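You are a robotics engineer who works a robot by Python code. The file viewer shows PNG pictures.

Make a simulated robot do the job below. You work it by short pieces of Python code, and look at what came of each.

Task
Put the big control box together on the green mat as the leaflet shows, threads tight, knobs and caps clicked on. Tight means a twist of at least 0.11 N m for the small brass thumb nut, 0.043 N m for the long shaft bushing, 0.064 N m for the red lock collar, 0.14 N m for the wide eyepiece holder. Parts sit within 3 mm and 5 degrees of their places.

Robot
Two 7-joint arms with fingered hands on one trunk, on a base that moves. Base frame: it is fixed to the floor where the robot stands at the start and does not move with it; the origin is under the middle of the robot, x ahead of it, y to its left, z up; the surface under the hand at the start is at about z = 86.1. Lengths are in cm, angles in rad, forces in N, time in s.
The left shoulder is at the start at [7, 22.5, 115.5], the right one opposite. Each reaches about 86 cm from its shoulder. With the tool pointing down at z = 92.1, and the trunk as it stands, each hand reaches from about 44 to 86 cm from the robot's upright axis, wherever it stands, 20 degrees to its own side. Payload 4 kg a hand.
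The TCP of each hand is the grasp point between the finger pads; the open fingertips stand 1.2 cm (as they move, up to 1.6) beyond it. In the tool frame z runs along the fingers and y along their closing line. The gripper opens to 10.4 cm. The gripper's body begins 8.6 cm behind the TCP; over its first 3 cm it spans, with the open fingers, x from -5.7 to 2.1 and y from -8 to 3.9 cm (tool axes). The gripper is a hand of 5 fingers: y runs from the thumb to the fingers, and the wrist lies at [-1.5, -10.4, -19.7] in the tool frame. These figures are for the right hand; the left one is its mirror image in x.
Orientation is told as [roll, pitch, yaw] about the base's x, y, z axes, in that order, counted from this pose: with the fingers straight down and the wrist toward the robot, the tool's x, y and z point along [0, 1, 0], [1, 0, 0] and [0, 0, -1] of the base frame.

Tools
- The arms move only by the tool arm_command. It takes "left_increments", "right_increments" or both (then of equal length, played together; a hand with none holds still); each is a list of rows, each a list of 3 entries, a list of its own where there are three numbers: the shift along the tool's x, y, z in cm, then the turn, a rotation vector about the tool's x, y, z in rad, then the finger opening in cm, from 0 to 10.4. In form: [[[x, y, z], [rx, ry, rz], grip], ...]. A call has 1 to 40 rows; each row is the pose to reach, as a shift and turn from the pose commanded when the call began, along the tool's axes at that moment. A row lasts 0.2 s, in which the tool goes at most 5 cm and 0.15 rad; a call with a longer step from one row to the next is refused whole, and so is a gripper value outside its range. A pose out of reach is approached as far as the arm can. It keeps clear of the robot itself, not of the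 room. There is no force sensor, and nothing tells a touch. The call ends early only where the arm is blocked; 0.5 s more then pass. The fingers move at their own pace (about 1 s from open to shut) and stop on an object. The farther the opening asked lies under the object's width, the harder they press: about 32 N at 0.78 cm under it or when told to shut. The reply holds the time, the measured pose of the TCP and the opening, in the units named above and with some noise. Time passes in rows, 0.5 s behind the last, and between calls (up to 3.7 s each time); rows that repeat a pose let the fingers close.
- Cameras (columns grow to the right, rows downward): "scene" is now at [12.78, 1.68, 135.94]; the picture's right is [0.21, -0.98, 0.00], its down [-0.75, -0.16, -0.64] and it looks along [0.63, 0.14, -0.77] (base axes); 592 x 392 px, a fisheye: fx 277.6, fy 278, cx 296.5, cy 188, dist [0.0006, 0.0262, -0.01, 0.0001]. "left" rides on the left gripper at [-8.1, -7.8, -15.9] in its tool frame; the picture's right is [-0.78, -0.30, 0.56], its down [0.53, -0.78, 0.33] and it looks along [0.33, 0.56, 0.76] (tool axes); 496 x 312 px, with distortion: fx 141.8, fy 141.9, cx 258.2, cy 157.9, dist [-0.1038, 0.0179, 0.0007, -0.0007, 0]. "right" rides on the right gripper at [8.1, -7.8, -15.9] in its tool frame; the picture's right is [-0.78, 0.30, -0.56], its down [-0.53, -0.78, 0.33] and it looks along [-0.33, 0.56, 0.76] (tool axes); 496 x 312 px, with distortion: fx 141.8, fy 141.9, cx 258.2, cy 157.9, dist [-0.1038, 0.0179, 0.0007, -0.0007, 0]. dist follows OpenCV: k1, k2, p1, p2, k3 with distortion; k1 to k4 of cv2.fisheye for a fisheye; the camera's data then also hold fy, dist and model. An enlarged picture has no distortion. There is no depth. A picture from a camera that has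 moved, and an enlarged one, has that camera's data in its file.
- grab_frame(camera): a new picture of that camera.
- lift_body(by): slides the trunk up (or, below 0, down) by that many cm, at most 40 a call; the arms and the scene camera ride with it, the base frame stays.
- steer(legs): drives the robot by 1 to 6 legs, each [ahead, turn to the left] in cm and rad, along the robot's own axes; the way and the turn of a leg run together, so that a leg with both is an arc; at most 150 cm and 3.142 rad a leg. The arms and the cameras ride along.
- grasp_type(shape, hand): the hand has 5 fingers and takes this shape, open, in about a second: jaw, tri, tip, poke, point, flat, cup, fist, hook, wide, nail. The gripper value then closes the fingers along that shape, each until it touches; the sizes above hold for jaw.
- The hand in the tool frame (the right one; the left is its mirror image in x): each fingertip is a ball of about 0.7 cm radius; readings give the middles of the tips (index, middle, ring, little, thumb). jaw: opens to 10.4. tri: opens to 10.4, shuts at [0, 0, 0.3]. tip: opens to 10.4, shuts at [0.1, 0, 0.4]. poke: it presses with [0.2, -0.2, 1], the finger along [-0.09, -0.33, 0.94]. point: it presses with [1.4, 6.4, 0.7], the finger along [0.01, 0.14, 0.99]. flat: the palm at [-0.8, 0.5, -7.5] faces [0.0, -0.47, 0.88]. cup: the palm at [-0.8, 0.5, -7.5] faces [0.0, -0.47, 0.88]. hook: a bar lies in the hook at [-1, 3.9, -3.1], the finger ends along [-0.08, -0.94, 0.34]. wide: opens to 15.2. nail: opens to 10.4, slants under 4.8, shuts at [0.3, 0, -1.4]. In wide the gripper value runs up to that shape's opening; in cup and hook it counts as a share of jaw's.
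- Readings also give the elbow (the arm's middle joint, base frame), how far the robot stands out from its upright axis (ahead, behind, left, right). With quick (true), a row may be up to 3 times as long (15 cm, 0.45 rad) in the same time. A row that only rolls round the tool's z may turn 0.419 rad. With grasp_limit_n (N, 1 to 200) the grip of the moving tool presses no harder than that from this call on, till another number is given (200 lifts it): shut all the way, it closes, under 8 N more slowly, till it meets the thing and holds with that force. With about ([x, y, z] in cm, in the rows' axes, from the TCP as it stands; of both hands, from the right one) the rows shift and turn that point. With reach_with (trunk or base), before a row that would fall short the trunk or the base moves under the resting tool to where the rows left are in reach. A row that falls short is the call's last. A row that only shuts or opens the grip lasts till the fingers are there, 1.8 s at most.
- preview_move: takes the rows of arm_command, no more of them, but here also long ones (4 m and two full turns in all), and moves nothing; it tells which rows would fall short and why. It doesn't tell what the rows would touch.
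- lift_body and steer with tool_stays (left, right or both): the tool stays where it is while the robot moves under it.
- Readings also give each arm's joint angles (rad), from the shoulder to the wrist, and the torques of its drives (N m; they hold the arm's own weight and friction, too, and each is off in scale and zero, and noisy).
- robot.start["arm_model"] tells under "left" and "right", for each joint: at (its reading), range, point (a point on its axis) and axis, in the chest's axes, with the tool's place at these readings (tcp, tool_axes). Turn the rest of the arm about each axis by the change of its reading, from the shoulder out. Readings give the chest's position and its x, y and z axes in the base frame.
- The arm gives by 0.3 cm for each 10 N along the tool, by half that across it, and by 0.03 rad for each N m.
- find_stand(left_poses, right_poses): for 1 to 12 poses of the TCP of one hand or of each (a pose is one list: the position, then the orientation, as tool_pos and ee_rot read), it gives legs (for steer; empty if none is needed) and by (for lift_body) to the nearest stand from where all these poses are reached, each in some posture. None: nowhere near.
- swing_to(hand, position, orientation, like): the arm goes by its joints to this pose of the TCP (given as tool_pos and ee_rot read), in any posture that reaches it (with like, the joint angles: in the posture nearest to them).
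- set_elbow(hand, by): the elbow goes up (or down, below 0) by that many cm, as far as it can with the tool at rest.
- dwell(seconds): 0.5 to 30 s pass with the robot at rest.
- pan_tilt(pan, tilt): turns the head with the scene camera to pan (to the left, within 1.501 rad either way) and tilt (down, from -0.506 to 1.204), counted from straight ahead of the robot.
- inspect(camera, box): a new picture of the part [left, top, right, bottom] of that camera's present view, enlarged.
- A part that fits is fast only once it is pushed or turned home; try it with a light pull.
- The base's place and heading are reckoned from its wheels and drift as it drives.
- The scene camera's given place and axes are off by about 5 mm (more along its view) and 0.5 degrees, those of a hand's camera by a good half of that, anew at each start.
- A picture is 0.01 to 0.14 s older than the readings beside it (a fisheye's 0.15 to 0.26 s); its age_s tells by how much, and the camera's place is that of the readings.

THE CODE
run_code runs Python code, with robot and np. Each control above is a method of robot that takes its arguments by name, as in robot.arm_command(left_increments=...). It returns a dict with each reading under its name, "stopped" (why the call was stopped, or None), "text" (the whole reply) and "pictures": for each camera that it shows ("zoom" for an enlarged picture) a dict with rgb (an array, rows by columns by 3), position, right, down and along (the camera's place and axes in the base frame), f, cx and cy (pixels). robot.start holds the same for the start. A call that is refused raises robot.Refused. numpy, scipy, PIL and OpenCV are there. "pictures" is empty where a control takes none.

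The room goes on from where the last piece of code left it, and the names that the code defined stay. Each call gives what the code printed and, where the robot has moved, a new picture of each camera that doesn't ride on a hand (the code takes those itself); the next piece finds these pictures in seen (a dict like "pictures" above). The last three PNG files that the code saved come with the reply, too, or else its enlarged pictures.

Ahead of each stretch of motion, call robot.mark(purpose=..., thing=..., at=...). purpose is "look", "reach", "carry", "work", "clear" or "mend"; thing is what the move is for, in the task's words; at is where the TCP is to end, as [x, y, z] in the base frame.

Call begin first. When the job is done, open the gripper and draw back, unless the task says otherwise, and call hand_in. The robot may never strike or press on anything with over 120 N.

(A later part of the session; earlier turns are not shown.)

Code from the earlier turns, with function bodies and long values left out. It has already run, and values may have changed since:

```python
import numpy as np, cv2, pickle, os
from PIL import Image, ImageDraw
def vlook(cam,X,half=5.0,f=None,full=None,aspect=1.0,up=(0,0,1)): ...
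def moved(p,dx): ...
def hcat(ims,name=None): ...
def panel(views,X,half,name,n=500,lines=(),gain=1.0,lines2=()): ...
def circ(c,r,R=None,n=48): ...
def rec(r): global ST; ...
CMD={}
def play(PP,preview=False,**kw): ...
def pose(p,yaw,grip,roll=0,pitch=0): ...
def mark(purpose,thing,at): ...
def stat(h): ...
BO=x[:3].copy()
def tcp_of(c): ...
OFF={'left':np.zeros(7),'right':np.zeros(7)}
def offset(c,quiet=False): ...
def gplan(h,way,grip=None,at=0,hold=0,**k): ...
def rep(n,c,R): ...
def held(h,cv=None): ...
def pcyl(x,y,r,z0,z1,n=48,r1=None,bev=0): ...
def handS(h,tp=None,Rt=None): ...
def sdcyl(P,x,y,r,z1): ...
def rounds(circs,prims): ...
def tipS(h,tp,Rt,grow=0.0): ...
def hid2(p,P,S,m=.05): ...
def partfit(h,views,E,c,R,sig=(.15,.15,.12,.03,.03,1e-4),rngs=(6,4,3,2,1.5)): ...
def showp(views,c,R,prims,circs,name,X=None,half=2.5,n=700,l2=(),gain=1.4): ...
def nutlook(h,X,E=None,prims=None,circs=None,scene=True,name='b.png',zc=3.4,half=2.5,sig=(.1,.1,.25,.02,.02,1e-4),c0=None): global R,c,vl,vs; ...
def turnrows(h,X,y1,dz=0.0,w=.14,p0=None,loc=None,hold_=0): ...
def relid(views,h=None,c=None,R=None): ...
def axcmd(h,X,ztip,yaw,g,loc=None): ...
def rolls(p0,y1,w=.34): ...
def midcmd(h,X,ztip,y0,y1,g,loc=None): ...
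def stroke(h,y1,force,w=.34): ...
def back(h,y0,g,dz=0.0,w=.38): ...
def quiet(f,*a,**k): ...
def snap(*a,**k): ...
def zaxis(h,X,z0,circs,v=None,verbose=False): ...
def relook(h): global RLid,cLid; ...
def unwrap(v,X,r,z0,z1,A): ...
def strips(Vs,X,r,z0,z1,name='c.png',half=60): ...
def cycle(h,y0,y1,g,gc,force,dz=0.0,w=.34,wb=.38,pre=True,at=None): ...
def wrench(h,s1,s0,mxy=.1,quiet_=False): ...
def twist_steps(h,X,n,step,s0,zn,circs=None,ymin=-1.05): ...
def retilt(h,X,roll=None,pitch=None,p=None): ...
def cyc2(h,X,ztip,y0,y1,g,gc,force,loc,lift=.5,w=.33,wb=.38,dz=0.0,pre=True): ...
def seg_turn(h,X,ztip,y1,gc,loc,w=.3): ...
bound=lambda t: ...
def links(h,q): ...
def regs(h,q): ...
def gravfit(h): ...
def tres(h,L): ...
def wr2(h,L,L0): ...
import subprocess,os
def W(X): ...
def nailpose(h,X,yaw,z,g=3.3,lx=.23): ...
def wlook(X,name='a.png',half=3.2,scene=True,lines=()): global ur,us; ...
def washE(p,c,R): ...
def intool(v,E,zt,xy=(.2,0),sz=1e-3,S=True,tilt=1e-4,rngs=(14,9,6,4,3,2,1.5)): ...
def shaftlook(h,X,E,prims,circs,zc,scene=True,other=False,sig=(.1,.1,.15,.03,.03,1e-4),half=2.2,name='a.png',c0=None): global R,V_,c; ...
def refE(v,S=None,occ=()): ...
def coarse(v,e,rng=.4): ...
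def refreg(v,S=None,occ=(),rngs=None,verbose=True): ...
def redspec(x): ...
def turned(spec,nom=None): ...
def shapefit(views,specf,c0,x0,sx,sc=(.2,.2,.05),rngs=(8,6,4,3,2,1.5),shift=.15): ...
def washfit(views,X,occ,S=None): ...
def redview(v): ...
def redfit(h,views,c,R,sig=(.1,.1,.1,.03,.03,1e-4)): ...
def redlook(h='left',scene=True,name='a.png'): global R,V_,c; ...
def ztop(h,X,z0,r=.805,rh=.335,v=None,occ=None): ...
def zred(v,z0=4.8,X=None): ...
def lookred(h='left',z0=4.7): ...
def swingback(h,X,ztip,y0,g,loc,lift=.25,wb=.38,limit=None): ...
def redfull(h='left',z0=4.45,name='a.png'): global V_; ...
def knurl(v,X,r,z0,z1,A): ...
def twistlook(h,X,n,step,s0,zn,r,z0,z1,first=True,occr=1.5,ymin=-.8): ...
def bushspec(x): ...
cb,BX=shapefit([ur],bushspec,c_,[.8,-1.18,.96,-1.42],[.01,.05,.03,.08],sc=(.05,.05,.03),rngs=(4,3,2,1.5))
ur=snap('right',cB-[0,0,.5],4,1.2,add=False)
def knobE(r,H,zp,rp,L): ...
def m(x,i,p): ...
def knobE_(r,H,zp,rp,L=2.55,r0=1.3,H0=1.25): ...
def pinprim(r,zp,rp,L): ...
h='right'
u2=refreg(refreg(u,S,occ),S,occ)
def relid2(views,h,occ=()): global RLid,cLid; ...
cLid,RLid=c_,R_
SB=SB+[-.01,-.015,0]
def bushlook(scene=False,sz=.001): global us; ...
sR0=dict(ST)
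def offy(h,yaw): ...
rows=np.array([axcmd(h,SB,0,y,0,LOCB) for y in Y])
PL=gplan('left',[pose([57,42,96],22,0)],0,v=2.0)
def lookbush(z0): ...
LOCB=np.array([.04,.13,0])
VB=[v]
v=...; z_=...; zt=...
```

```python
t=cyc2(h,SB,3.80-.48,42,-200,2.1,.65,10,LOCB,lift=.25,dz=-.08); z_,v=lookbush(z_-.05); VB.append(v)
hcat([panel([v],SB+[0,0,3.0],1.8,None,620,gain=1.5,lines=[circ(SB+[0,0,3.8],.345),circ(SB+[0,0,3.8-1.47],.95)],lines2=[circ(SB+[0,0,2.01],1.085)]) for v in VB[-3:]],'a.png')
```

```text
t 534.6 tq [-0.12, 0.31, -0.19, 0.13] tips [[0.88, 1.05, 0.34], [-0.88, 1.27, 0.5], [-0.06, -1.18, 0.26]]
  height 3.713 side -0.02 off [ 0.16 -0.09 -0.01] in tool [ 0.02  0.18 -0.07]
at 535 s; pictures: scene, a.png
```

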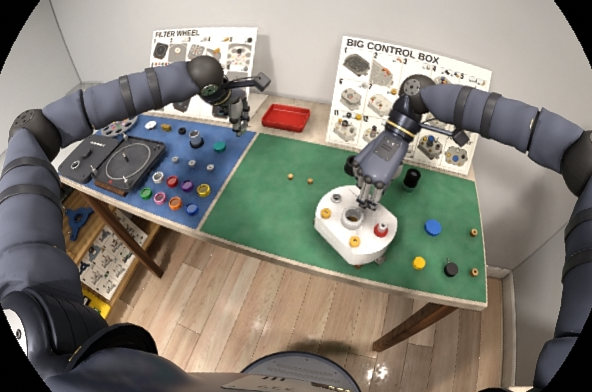

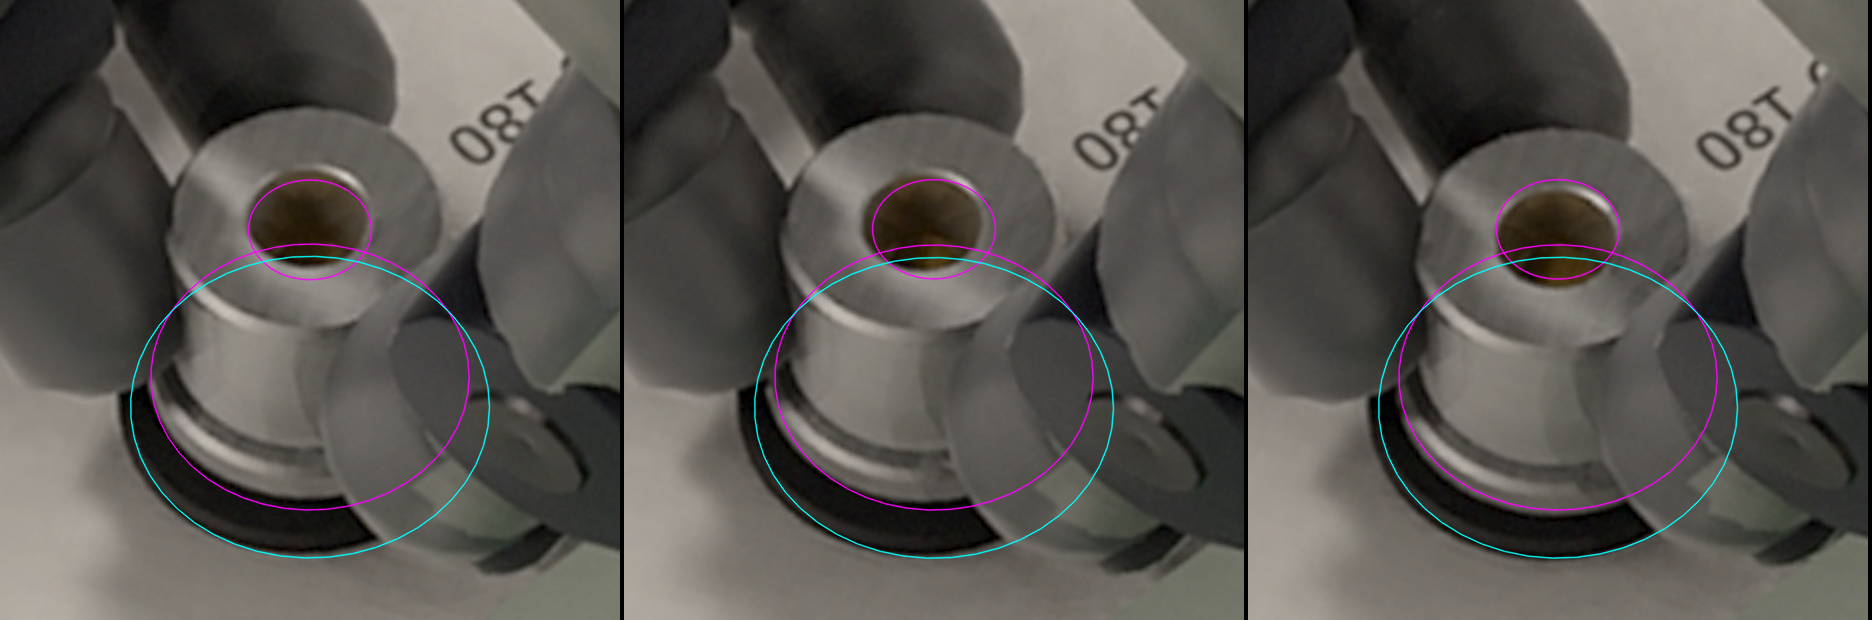

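```python
def projv(v,P):
    d=P-v['position']; z=d@v['along']; return np.stack([v['cx']+v['f']*(d@v['right'])/z,v['cy']+v['f']*(d@v['down'])/z],-1)
def topface(v,X,z,half=.9,n=180):
    g=np.linspace(-half,half,n); P=np.stack([*np.meshgrid(g,g),np.zeros((n,n))],-1)+X+[0,0,z]; uv=projv(v,P).astype(np.float32)
    return cv2.remap(cv2.cvtColor(v['rgb'],cv2.COLOR_RGB2GRAY).astype(np.float32),uv[...,0],uv[...,1],cv2.INTER_CUBIC),g
def grain(v,X,z):
    im,g=topface(v,X,z); r=np.hypot(*np.meshgrid(g,g)); m=((r>.44)&(r<.7)).astype(np.float32); m=cv2.GaussianBlur(m,(0,0),2)
    hp=cv2.GaussianBlur(im,(0,0),.7)-cv2.GaussianBlur(im,(0,0),3); hp=np.clip(hp,-3,3)*m
    F=abs(np.fft.fftshift(np.fft.fft2(hp,(512,512))))**2; k=np.arange(512)-256; kx,ky=np.meshgrid(k,k); kr=np.hypot(kx,ky); A=np.degrees(np.arctan2(ky,kx))%180
    ok=(kr>35)&(kr<110); s=np.array([F[ok&(abs((A-a+90)%180-90)<2.5)].mean() for a in range(180)]); return s.argmax(),s.max()/np.median(s),hp
ims=[]
for v,z in zip(VB,(3.99,3.905,3.855,3.713)):
    a,q,hp=grain(v,SB,z); print(a,round(q,1)); ims.append(cv2.resize(np.clip(128+hp*40,0,255).astype(np.uint8),None,fx=2.5,fy=2.5))
Image.fromarray(np.hstack(ims)).save('a.png'); print(v['f'],v['rgb'].shape)
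```

```text
7 8.1
7 6.5
7 4.0
7 7.8
1000 (1006, 1207, 3)
at 535 s; pictures: a.png
```

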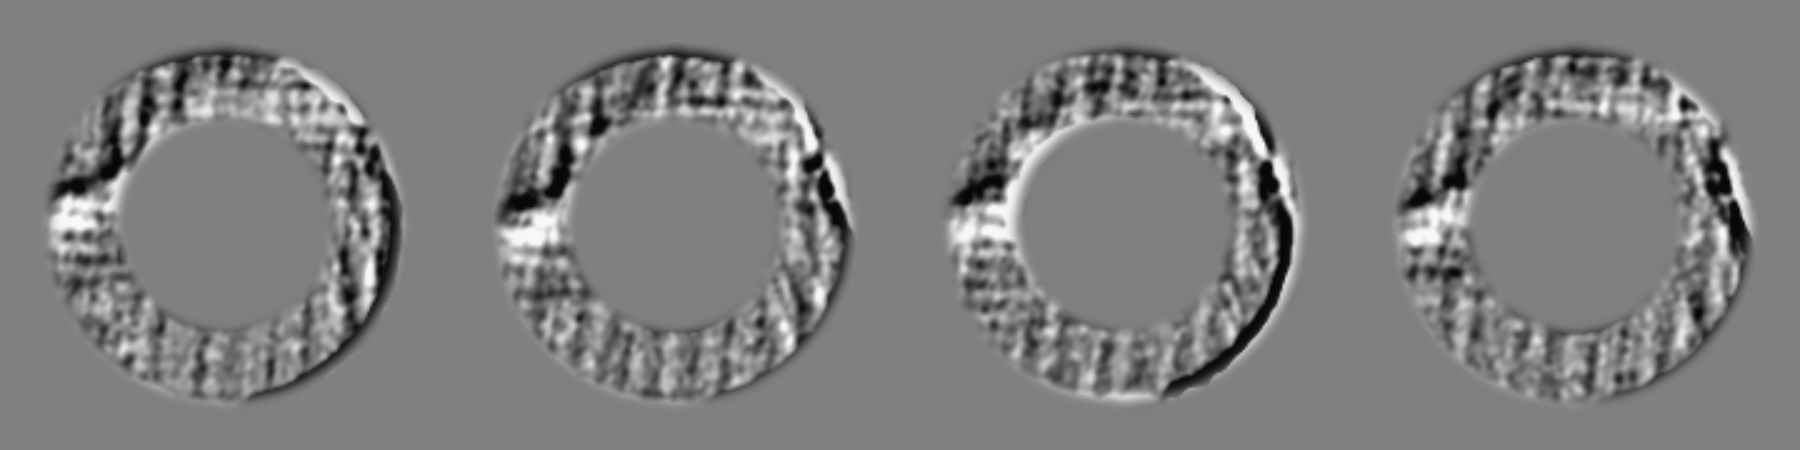

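```python
def grainspec(v,X,z,k0=20,k1=70):
    im,g=topface(v,X,z); r=np.hypot(*np.meshgrid(g,g)); m=cv2.GaussianBlur(((r>.45)&(r<.68)).astype(np.float32),(0,0),3)
    hp=cv2.GaussianBlur(im,(0,0),.7)-cv2.GaussianBlur(im,(0,0),4); hp=np.clip(hp,-3,3)*m
    return np.log(cv2.GaussianBlur((abs(np.fft.fftshift(np.fft.fft2(hp,(512,512))))**2).astype(np.float32),(0,0),2)+1)[136:376,136:376]
Fs=np.array([grainspec(v,SB,z) for v,z in zip(VB,(3.99,3.905,3.855,3.713))]); D=Fs-np.median(Fs,0)
top=np.hstack([cv2.resize(np.clip(60+d*80,0,255).astype(np.uint8),(460,460)) for d in D])
bot=np.hstack([cv2.resize(np.clip(128+(lambda im:(im-cv2.GaussianBlur(im,(0,0),10)))(topface(v,SB,z)[0])*10,0,255).astype(np.uint8),(460,460),interpolation=cv2.INTER_CUBIC) for v,z in zip(VB,(3.99,3.905,3.855,3.713))])
Image.fromarray(np.vstack([top,bot])).save('a.png')
```

```text
at 535 s; pictures: a.png
```

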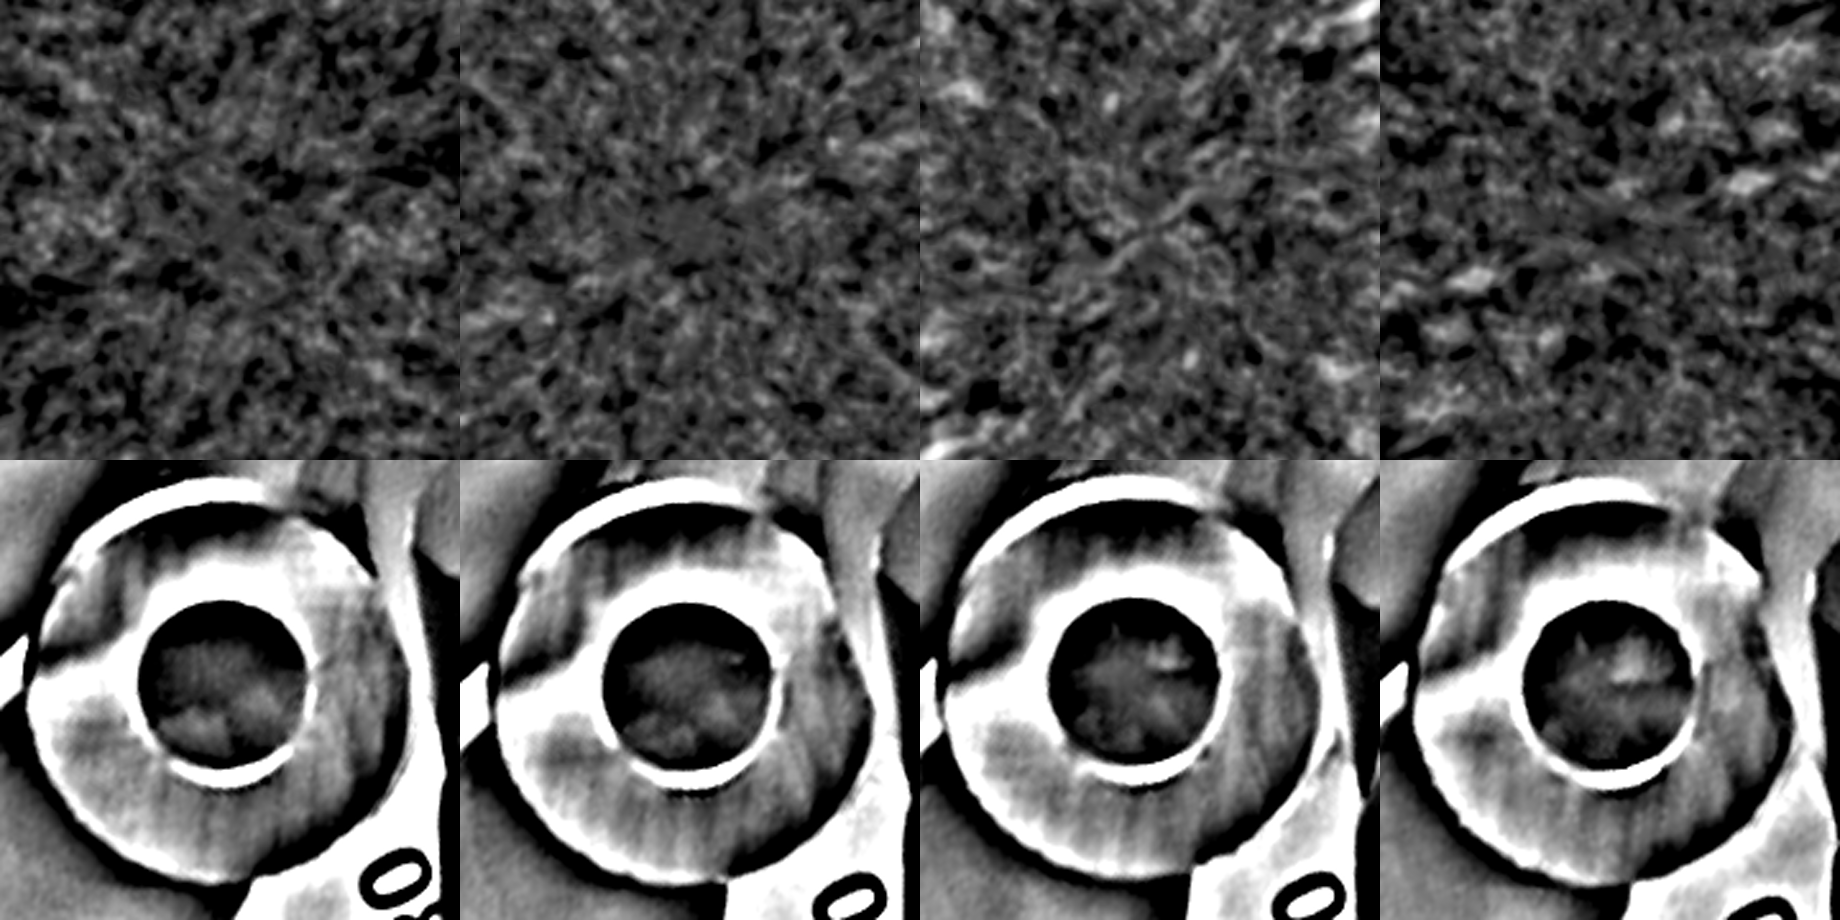

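```python
t=cyc2(h,SB,3.72-.48,42,-80,2.1,.65,10,LOCB,lift=.25,dz=-.04); z_,v=lookbush(3.68); VB.append(v)
if t[0,1]>.88 and abs(t[4,0])<.2:
    t=seg_turn(h,SB,3.72-.55,-200,.65,LOCB); z_,v=lookbush(3.66); VB.append(v)
hcat([panel([v],SB+[0,0,3.0],1.8,None,620,gain=1.5,lines=[circ(SB+[0,0,3.7],.345),circ(SB+[0,0,3.7-1.47],.95)],lines2=[circ(SB+[0,0,2.01],1.085)]) for v in VB[-3:]],'a.png')
```

```text
t 540.3 tq [0.93, 0.38, 0.6, 0.13] tips [[0.91, 0.8, 0.27], [-0.93, 1.31, 0.4], [-0.06, -1.33, 0.32]]
  height 3.469 side 0.02 off [ 0.21 -0.09  0.04] in tool [-0.07  0.08  0.18]
at 540 s; pictures: scene, a.png
```

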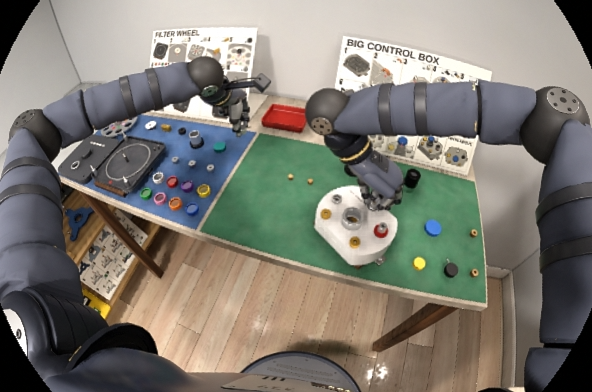

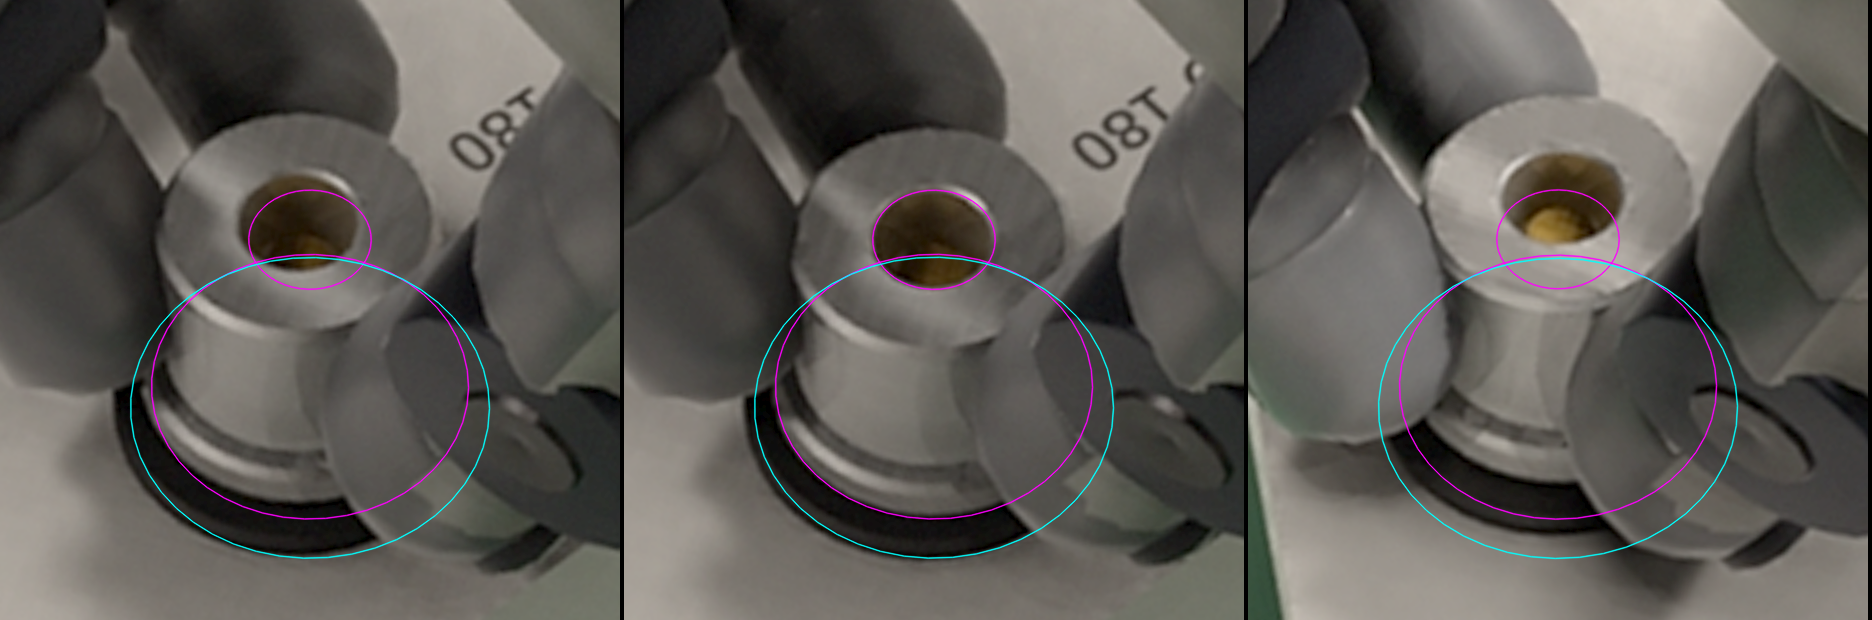

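```python
occ=[pcyl(SB[0],SB[1],1.3,SB[2]+2,SB[2]+3.8)]
v0=snap(h,BO+[1,0,1],11.5,1.2,add=False); u0=snap('scene',BO+[2,2,0],14,1.4,add=False)
v0=moved(v0,np.r_[coarse(v0,refE(v0,handS(h),occ)),0,0,0]); u0=moved(u0,np.r_[coarse(u0,refE(u0,handS(h),occ)),0,0,0])
c_,R_,VV=relid2([v0,u0],h,occ); rep('old',cLid,RLid); offset(VV[0]); wr2(h,ST,sR0)
e=refE(VV[0],handS(h),occ)
panel([VV[0]],BO+[1,0,1],11.5,'b.png',1100,gain=1.3,lines=[circ(q,.025,n=6) for q in e[0]])
hcat([panel([v],SB+[0,0,3.0],2.4,None,800,gain=1.5,lines=[circ(SB+[0,0,3.7],.345),circ(SB+[0,0,3.7-1.47],.95)],lines2=[circ(SB+[0,0,2.01],1.085)]) for v in VV],'a.png')
```

```text
fit: [('136/161', 0.24), ('255/354', 0.16)]
  cams [([-0.0, -0.03, 0.07], [1.3, -0.7, 0.2]), ([-0.01, -0.01, 0.07], [0.1, 0.3, -0.2])]
lid box pos [0.06 0.02 0.05] yaw -0.89 lean (u,v) deg [-0.05 -0.08]
  fit: [('138/163', 0.26), ('254/354', 0.16)]
  cams [([-0.0, -0.0, 0.01], [0.2, -0.3, -0.0]), ([0.0, -0.0, 0.01], [0.1, 0.2, -0.1])]
lid box pos [0.06 0.02 0.05] yaw -0.89 lean (u,v) deg [-0.03 -0.09]
old box pos [0.05 0.04 0.01] yaw -0.76 lean (u,v) deg [-0.02 -0.01]
right seen-cmd [ 0.17 -0.1   0.06] [ 0.04 -0.05 -0.1 ]  raw-cmd [ 0.16 -0.   -0.04] [-0.04 -0.12 -0.11]
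  F tool [-1.7  0.1  1.8] Mz -0.002 +- 0.062 res [-0.4 -1.2 -0.1 -0.1 -0.2  0.2  0.1]
at 540 s; pictures: b.png, a.png
```

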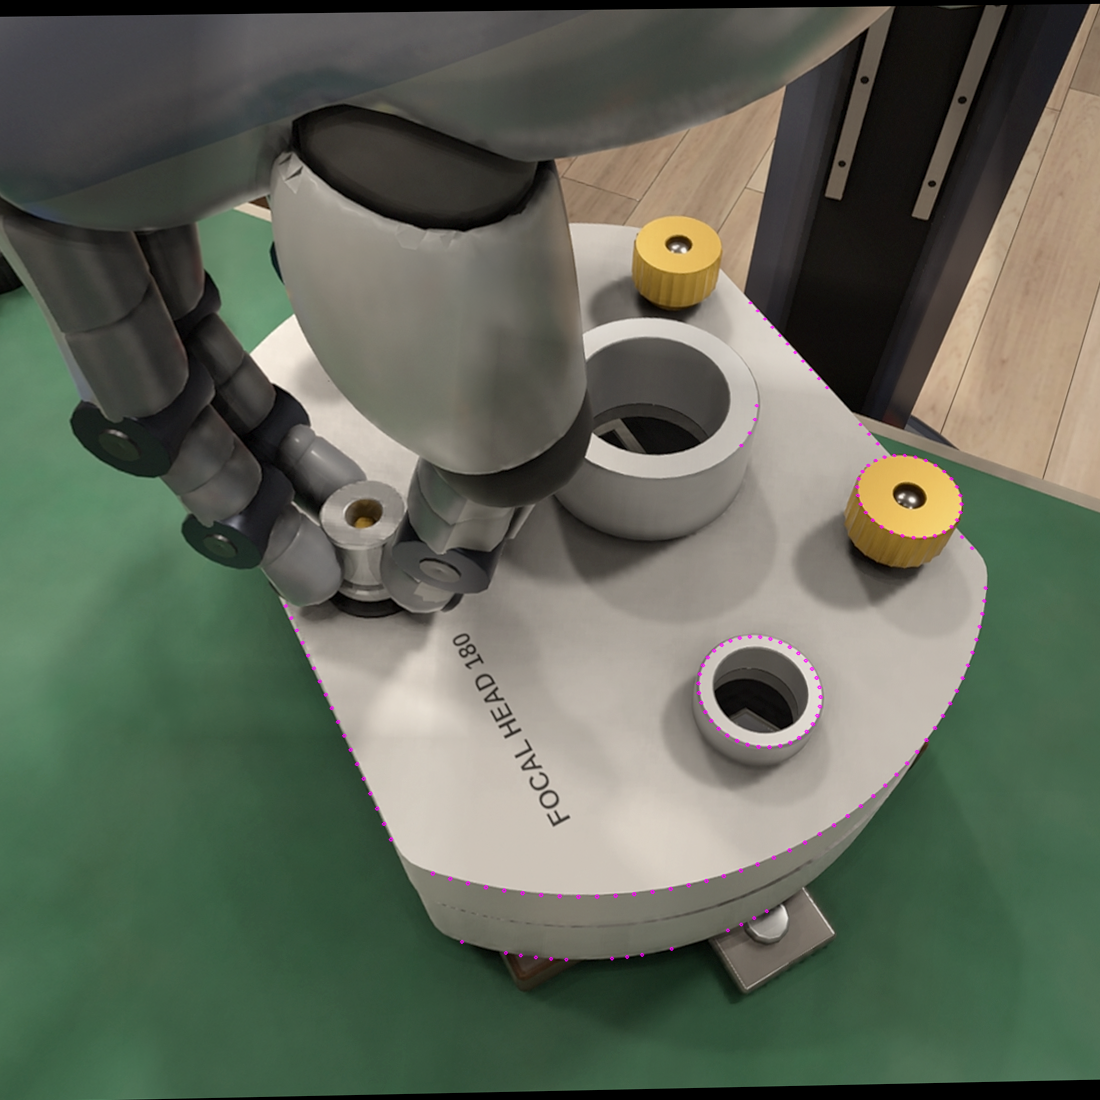

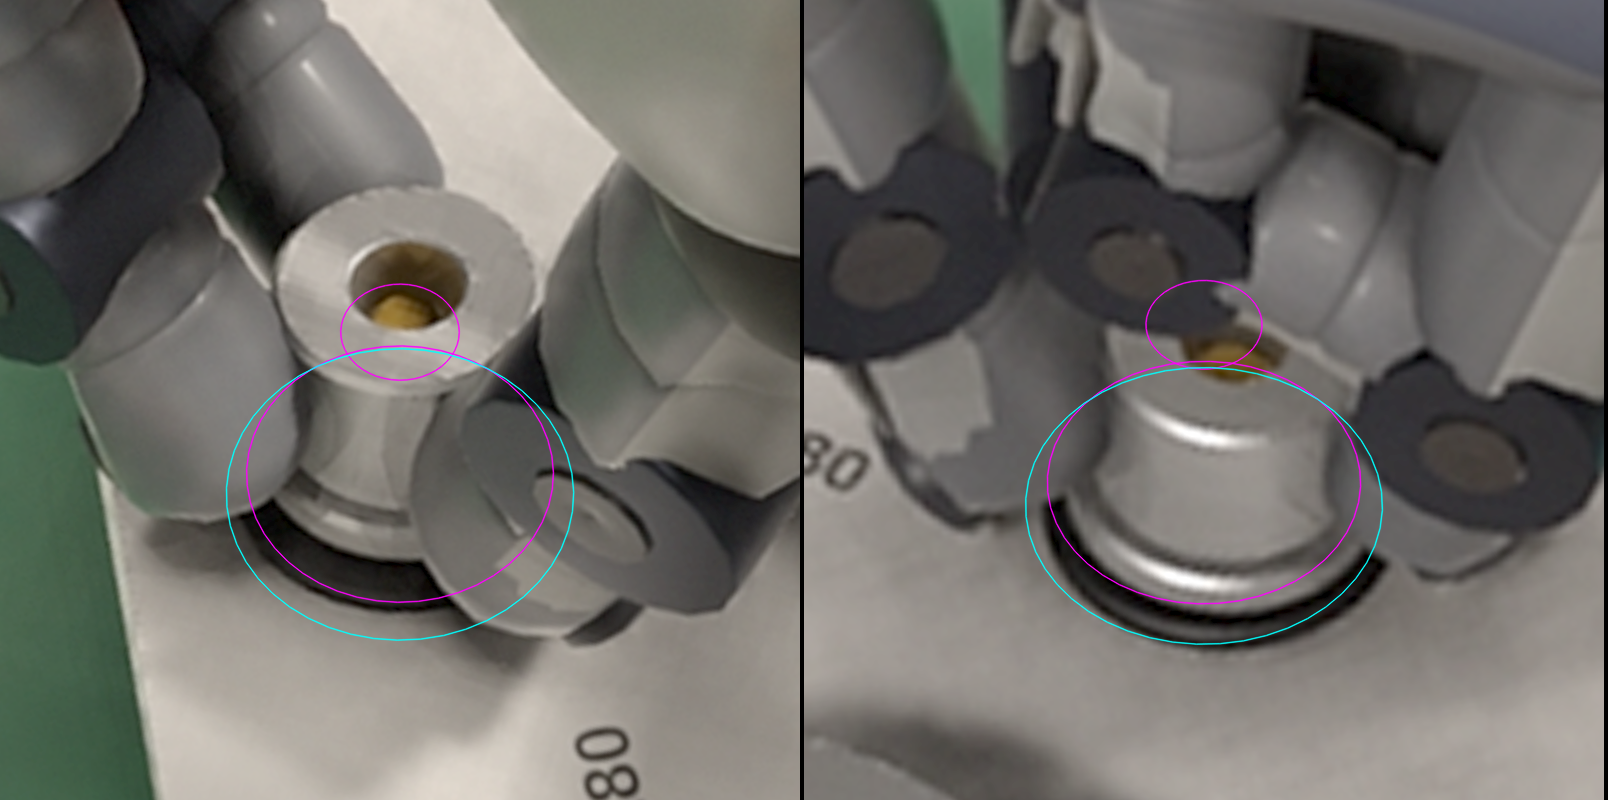

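```python
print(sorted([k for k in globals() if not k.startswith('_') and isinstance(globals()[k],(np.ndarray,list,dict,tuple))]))
print(subprocess.run("tail -c 2500 printed.txt | head -5; grep -n -i 'lever\\|carr' *.py | head -40",shell=True,capture_output=True,text=True).stdout)
r=robot.inspect(camera='scene',box=[335,52,400,112]); Image.fromarray(r['pictures']['zoom']['rgb']).save('a.png')
r=robot.inspect(camera='scene',box=[395,55,475,125]); Image.fromarray(r['pictures']['zoom']['rgb']).save('b.png')
hcat([panel([v],cLid+RLid@[0,-1.6,3.0],2.2,None,600,gain=2.2) for v in (u2,VV[1],VV[0])],'c.png')
```

```text
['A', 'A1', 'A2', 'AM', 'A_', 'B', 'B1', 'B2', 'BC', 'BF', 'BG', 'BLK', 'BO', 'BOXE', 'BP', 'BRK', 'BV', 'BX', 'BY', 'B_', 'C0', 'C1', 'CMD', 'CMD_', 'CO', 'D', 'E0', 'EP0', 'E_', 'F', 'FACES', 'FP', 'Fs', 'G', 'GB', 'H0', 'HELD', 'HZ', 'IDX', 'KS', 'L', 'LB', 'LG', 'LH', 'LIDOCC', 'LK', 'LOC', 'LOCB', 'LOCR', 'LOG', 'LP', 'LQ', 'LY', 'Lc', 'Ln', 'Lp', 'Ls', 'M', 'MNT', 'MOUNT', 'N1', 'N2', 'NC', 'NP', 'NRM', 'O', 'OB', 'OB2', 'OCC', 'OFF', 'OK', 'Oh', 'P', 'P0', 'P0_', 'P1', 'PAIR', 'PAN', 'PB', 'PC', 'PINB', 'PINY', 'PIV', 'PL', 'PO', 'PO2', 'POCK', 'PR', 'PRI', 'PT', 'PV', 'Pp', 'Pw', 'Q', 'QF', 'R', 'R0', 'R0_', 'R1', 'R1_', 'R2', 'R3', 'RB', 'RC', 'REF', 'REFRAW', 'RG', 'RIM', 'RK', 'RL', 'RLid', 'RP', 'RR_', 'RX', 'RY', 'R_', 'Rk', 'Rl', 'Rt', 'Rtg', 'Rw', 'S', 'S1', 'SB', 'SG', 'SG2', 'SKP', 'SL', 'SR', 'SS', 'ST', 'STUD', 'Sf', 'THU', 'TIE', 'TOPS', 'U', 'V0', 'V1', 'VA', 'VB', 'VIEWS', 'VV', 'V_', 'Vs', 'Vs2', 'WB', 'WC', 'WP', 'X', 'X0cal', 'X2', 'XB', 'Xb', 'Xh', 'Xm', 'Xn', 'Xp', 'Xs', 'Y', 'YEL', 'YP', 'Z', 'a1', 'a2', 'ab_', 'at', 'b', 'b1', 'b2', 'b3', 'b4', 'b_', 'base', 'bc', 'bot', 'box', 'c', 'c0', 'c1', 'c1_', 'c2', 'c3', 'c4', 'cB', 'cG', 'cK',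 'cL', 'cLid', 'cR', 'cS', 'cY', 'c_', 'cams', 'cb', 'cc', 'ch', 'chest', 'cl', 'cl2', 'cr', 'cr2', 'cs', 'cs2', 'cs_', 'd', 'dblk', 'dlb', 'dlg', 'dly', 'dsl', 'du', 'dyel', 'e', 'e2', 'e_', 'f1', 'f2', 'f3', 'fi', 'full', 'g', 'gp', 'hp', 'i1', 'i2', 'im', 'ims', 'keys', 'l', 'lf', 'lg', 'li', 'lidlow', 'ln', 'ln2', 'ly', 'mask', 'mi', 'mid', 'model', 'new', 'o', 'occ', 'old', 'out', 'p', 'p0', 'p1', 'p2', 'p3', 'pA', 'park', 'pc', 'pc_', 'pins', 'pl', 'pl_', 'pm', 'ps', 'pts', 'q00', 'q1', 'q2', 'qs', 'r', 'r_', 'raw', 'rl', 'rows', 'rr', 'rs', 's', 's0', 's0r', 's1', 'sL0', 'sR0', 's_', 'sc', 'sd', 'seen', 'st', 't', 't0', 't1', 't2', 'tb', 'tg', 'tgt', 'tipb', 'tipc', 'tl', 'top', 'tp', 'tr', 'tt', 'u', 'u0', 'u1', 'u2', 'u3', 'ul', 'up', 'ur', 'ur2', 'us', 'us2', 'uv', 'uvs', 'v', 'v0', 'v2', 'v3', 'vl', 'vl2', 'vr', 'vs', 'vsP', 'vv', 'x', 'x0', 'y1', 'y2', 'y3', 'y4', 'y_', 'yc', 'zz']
at 540 s; pictures: a.png, b.png, c.png
```

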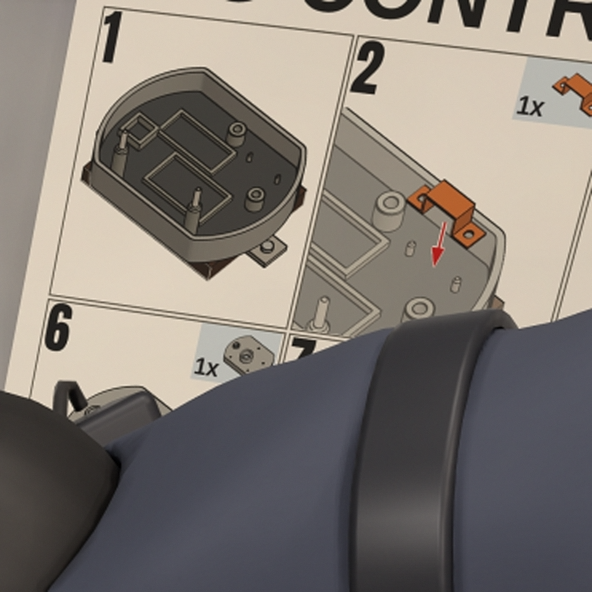

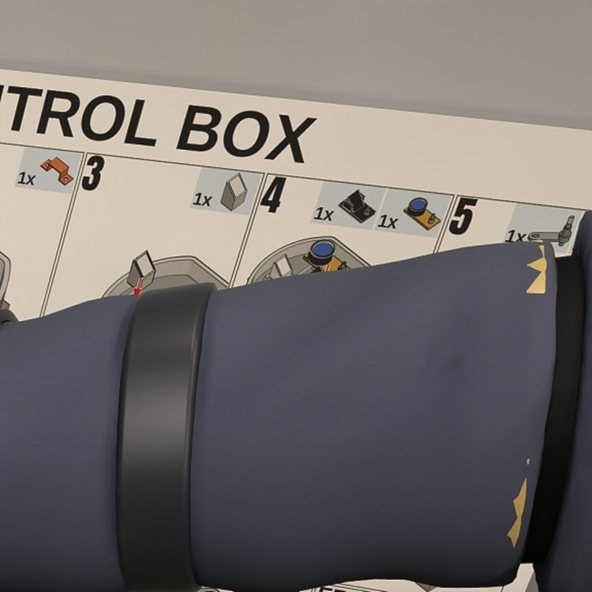

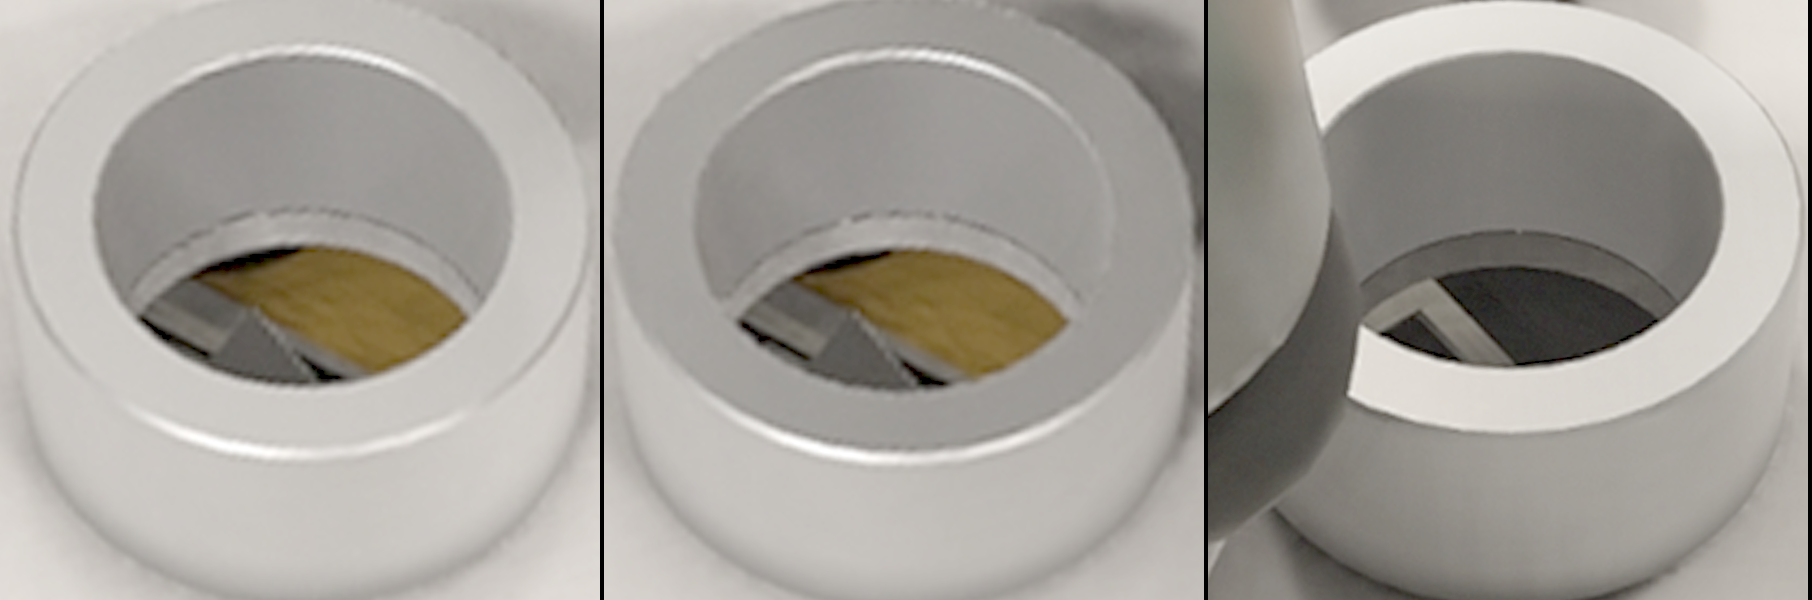

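```python
cLid,RLid=c_-[0,0,.03],R_
def closeup(h,X,half=1.6):
    v=vlook(h,X,half,aspect=1.0); return v
W_=[]; s0=sR0
for i in range(4):
    if i:
        p=turnrows(h,SB,np.degrees(CMD[h][5])-7,w=.3); play({h:p[-1:]})
    v=snap(h,BO+[1.5,-1.5,2],11,1.2,add=False); v=refreg(v,handS(h,*tcp_of(v)),occ,verbose=False); offset(v,quiet=True); W_.append(v)
    tt=np.array(ST[h+'_fingertips']); print(round(np.degrees(CMD[h][5])),tt[[0,1,4]].tolist(),OFF[h][:3].round(2),end=''); wr2(h,ST,s0)
hcat([panel([v],SB+[-.15,-.15,3.1],1.3,None,470,gain=1.2) for v in W_],'a.png')
```

```text
-80 [[0.91, 0.8, 0.27], [-0.93, 1.31, 0.4], [-0.06, -1.33, 0.32]] [ 0.18 -0.09  0.05]  F tool [-1.7  0.1  1.8] Mz -0.002 +- 0.062 res [-0.4 -1.2 -0.1 -0.1 -0.2  0.2  0.1]
-87 [[0.8, 0.74, 0.25], [-0.8, 1.31, 0.39], [-0.06, -1.33, 0.32]] [ 0.19 -0.09  0.07]  F tool [-2.1  0.2  1.6] Mz -0.047 +- 0.063 res [ 0.3 -0.8 -0.1  1.3 -0.5  0.   0.4]
-94 [[0.95, 0.91, 0.41], [-0.85, 1.29, 0.39], [-0.12, -1.11, 0.24]] [ 0.09 -0.12  0.07]  F tool [-1.2  0.5  0.8] Mz -0.099 +- 0.061 res [-0.7 -0.7  0.4  1.1 -0.5  0.1  0.4]
-101 [[0.86, 0.72, 0.32], [-0.87, 1.27, 0.41], [-0.13, -1.2, 0.29]] [ 0.18 -0.09  0.03]  F tool [-0.1 -0.3  0.3] Mz 0.007 +- 0.060 res [-0.2 -1.1  0.   0.5 -0.4  0.1  0.3]
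at 542 s; pictures: scene, a.png
```

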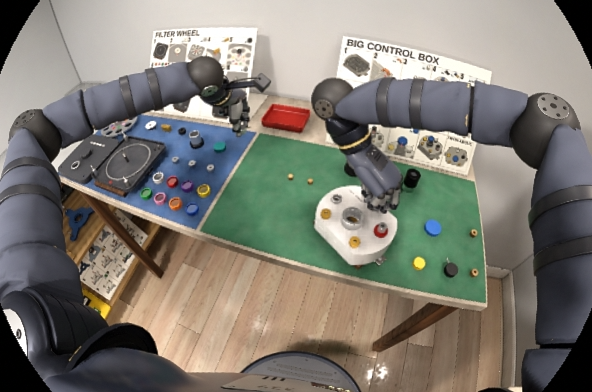

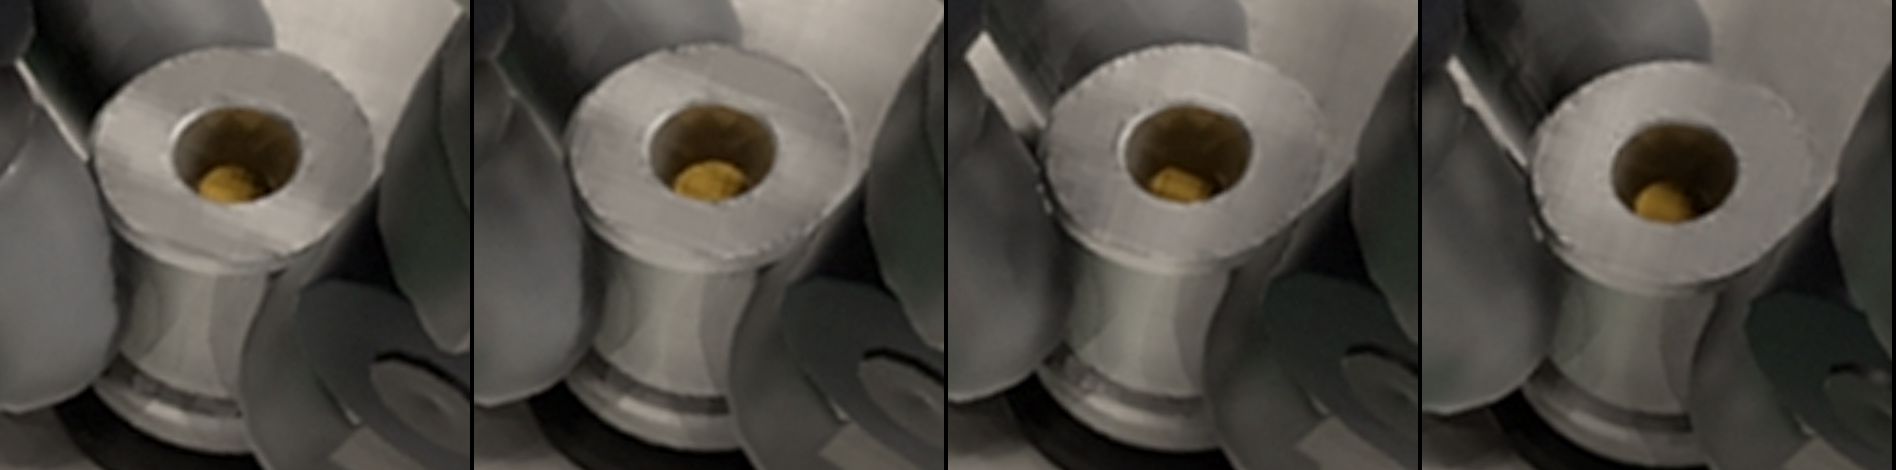

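```python
def ringedge(v,c,r,chan=None,w=.06,n=360):
    A=np.radians(np.arange(n)); rr=r+np.linspace(-w,w,25); g=v['rgb'].astype(np.float32); g=g[...,2] if chan is None else chan(g)
    for it in range(4):
        P=c+np.stack([np.outer(np.cos(A),rr),np.outer(np.sin(A),rr),np.zeros((n,25))],-1); uv=projv(v,P).astype(np.float32)
        im=cv2.remap(g,uv[...,0],uv[...,1],cv2.INTER_CUBIC); d=np.gradient(cv2.GaussianBlur(im,(0,0),sigmaX=1.5,sigmaY=.8),axis=1); k=np.clip(d.argmax(1),1,23); i=np.arange(n)
        y0,y1,y2=d[i,k-1],d[i,k],d[i,k+1]; e=rr[k]+(rr[1]-rr[0])*.5*(y0-y2)/(y0-2*y1+y2-1e-6)
        X=np.c_[np.cos(A),np.sin(A),np.ones(n)]; b=np.linalg.lstsq(X,np.clip(e,r-w,r+w),rcond=None)[0]; c=c+[b[0],b[1],0]
    return A,e,c
def holec(v,X,z):
    im,g=topface(v,X,z,.9,180); b=cv2.GaussianBlur(im,(0,0),18); b[:40]=255;b[-40:]=255;b[:,:40]=255;b[:,-40:]=255; k=np.unravel_index(b.argmin(),b.shape); return X+[g[k[1]],g[k[0]],z]
import matplotlib; matplotlib.use('Agg'); import matplotlib.pyplot as plt
fig,ax=plt.subplots(4,1,figsize=(14,8))
for a_,v in zip(ax,W_):
    c0=holec(v,SB+[-.15,-.15,0],3.75); A,e,c_=ringedge(v,c0,.345,w=.1); A,e,c_=ringedge(v,c_,.345,w=.05)
    e=e-np.real(np.fft.ifft(np.fft.fft(e)*(abs(np.fft.fftfreq(360,1/360))<7))); f=np.fft.fft(np.clip(e,-.01,.01))/180
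    print((c_-SB).round(2),[(N,round(abs(f[N])*1e4),round(np.degrees(-np.angle(f[N]))/N%(360/N),1)) for N in (10,12,16,20,24,32)]); a_.plot(e); a_.set_ylim(-.015,.015)
plt.savefig('a.png',dpi=80); plt.close()
```

```text
Traceback (most recent call last):
  File "code289", line 11, in <module>
    import matplotlib; matplotlib.use('Agg'); import matplotlib.pyplot as plt
    ^^^^^^^^^^^^^^^^^
ModuleNotFoundError: No module named 'matplotlib'
at 542 s; pictures: none, as the robot has not moved
```

```python
def facets(v,c0,r=.345,Ns=(10,12,16,20,24,32)):
    A,e,c_=ringedge(v,c0,r,w=.1); A,e,c_=ringedge(v,c_,r,w=.05)
    e=e-np.real(np.fft.ifft(np.fft.fft(e)*(abs(np.fft.fftfreq(360,1/360))<7))); f=np.fft.fft(np.clip(e,-.01,.01))/180
    print((c_-SB).round(2),[(N,int(abs(f[N])*1e4),float(round(np.degrees(-np.angle(f[N]))/N%(360/N),1))) for N in Ns],'sd %.4f'%e.std()); return e
for v in W_: facets(v,holec(v,SB+[-.15,-.15,0],3.75))
for v,z in zip(VB,(3.99,3.905,3.855,3.713)): facets(v,holec(v,SB,z))
facets(ur,held('right',ur)[0]*0+holec(ur,np.r_[cb[:2],0],cb[2]));
```

```text
[-0.2  -0.2   3.75] [(10, 11, 3.8), (12, 4, 11.9), (16, 5, 12.9), (20, 14, 17.8), (24, 5, 3.5), (32, 4, 6.8)] sd 0.0041
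[-0.22 -0.2   3.75] [(10, 6, 17.0), (12, 5, 5.8), (16, 7, 4.5), (20, 12, 10.7), (24, 8, 7.6), (32, 7, 10.5)] sd 0.0063
[-0.23 -0.18  3.75] [(10, 18, 27.3), (12, 6, 26.3), (16, 8, 15.4), (20, 5, 5.0), (24, 7, 10.4), (32, 1, 10.7)] sd 0.0041
[-0.16 -0.04  3.75] [(10, 12, 32.9), (12, 13, 0.4), (16, 7, 5.7), (20, 8, 15.5), (24, 5, 5.8), (32, 2, 6.9)] sd 0.0045
[-0.03 -0.02  3.99] [(10, 9, 21.7), (12, 5, 29.3), (16, 3, 1.0), (20, 3, 7.3), (24, 2, 12.0), (32, 2, 0.6)] sd 0.0018
[-0.01 -0.01  3.91] [(10, 5, 34.3), (12, 6, 15.7), (16, 3, 14.7), (20, 2, 14.8), (24, 1, 5.3), (32, 3, 6.4)] sd 0.0023
[-0.06 -0.03  3.86] [(10, 10, 0.5), (12, 5, 21.9), (16, 0, 4.1), (20, 3, 11.4), (24, 2, 6.1), (32, 7, 5.3)] sd 0.0029
[-0.01 -0.01  3.71] [(10, 11, 6.5), (12, 5, 17.6), (16, 3, 5.4), (20, 2, 17.7), (24, 1, 15.0), (32, 4, 9.6)] sd 0.0024
[ 12.55 -18.14  -2.5 ] [(10, 4, 27.6), (12, 14, 5.1), (16, 16, 5.5), (20, 18, 5.9), (24, 5, 3.8), (32, 22, 5.6)] sd 0.0250
at 542 s; pictures: none, as the robot has not moved
```

```python
for y in (-135,-170):
    t=seg_turn(h,SB+[-.03,-.03,0],3.2,y,.65,LOCB,w=.15)
    v=snap(h,BO+[1.5,-1.5,2],11,1.2,add=False); v=refreg(v,handS(h,*tcp_of(v)),occ,verbose=False); offset(v,quiet=True); W_.append(v); print(OFF[h][:3].round(2),end=''); wr2(h,ST,s0); facets(v,holec(v,SB+[-.1,-.1,0],3.72),Ns=(12,))
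    if t[[0,1,4],2].min()<.1 or t[4,1]>-.9 or abs(t[4,0])>.35: break
hcat([panel([v],SB+[-.1,-.1,3.1],1.8,None,600,gain=1.3,lines2=[circ(SB+[0,0,2.01],1.085)]) for v in W_[-3:]],'a.png')
```

```text
yaw -135 tq [0.77, 0.73, 0.17, 0.12] tips [[0.83, 0.8, 0.41], [-0.85, 1.42, 0.42], [0.06, -1.07, 0.26]]
[ 0.22 -0.13 -0.  ]  F tool [-2.4 -1.1  0.1] Mz -0.060 +- 0.057 res [ 0.2 -1.9 -0.5 -0.5 -0.2  0.2  0.2]
[-0.21 -0.    3.72] [(12, 7, 1.4)] sd 0.0046
  yaw -170 tq [0.0, 0.78, 0.1, 0.16] tips [[0.81, 0.8, 0.29], [-0.74, 1.32, 0.45], [0.02, -1.2, 0.27]]
[ 0.14 -0.21  0.05]  F tool [-2.3 -0.8 -0.9] Mz -0.042 +- 0.058 res [ 0.4  0.3  0.4  1.  -0.4 -0.1  0.2]
[-0.18  0.06  3.72] [(12, 10, 26.3)] sd 0.0031
at 545 s; pictures: scene, a.png
```

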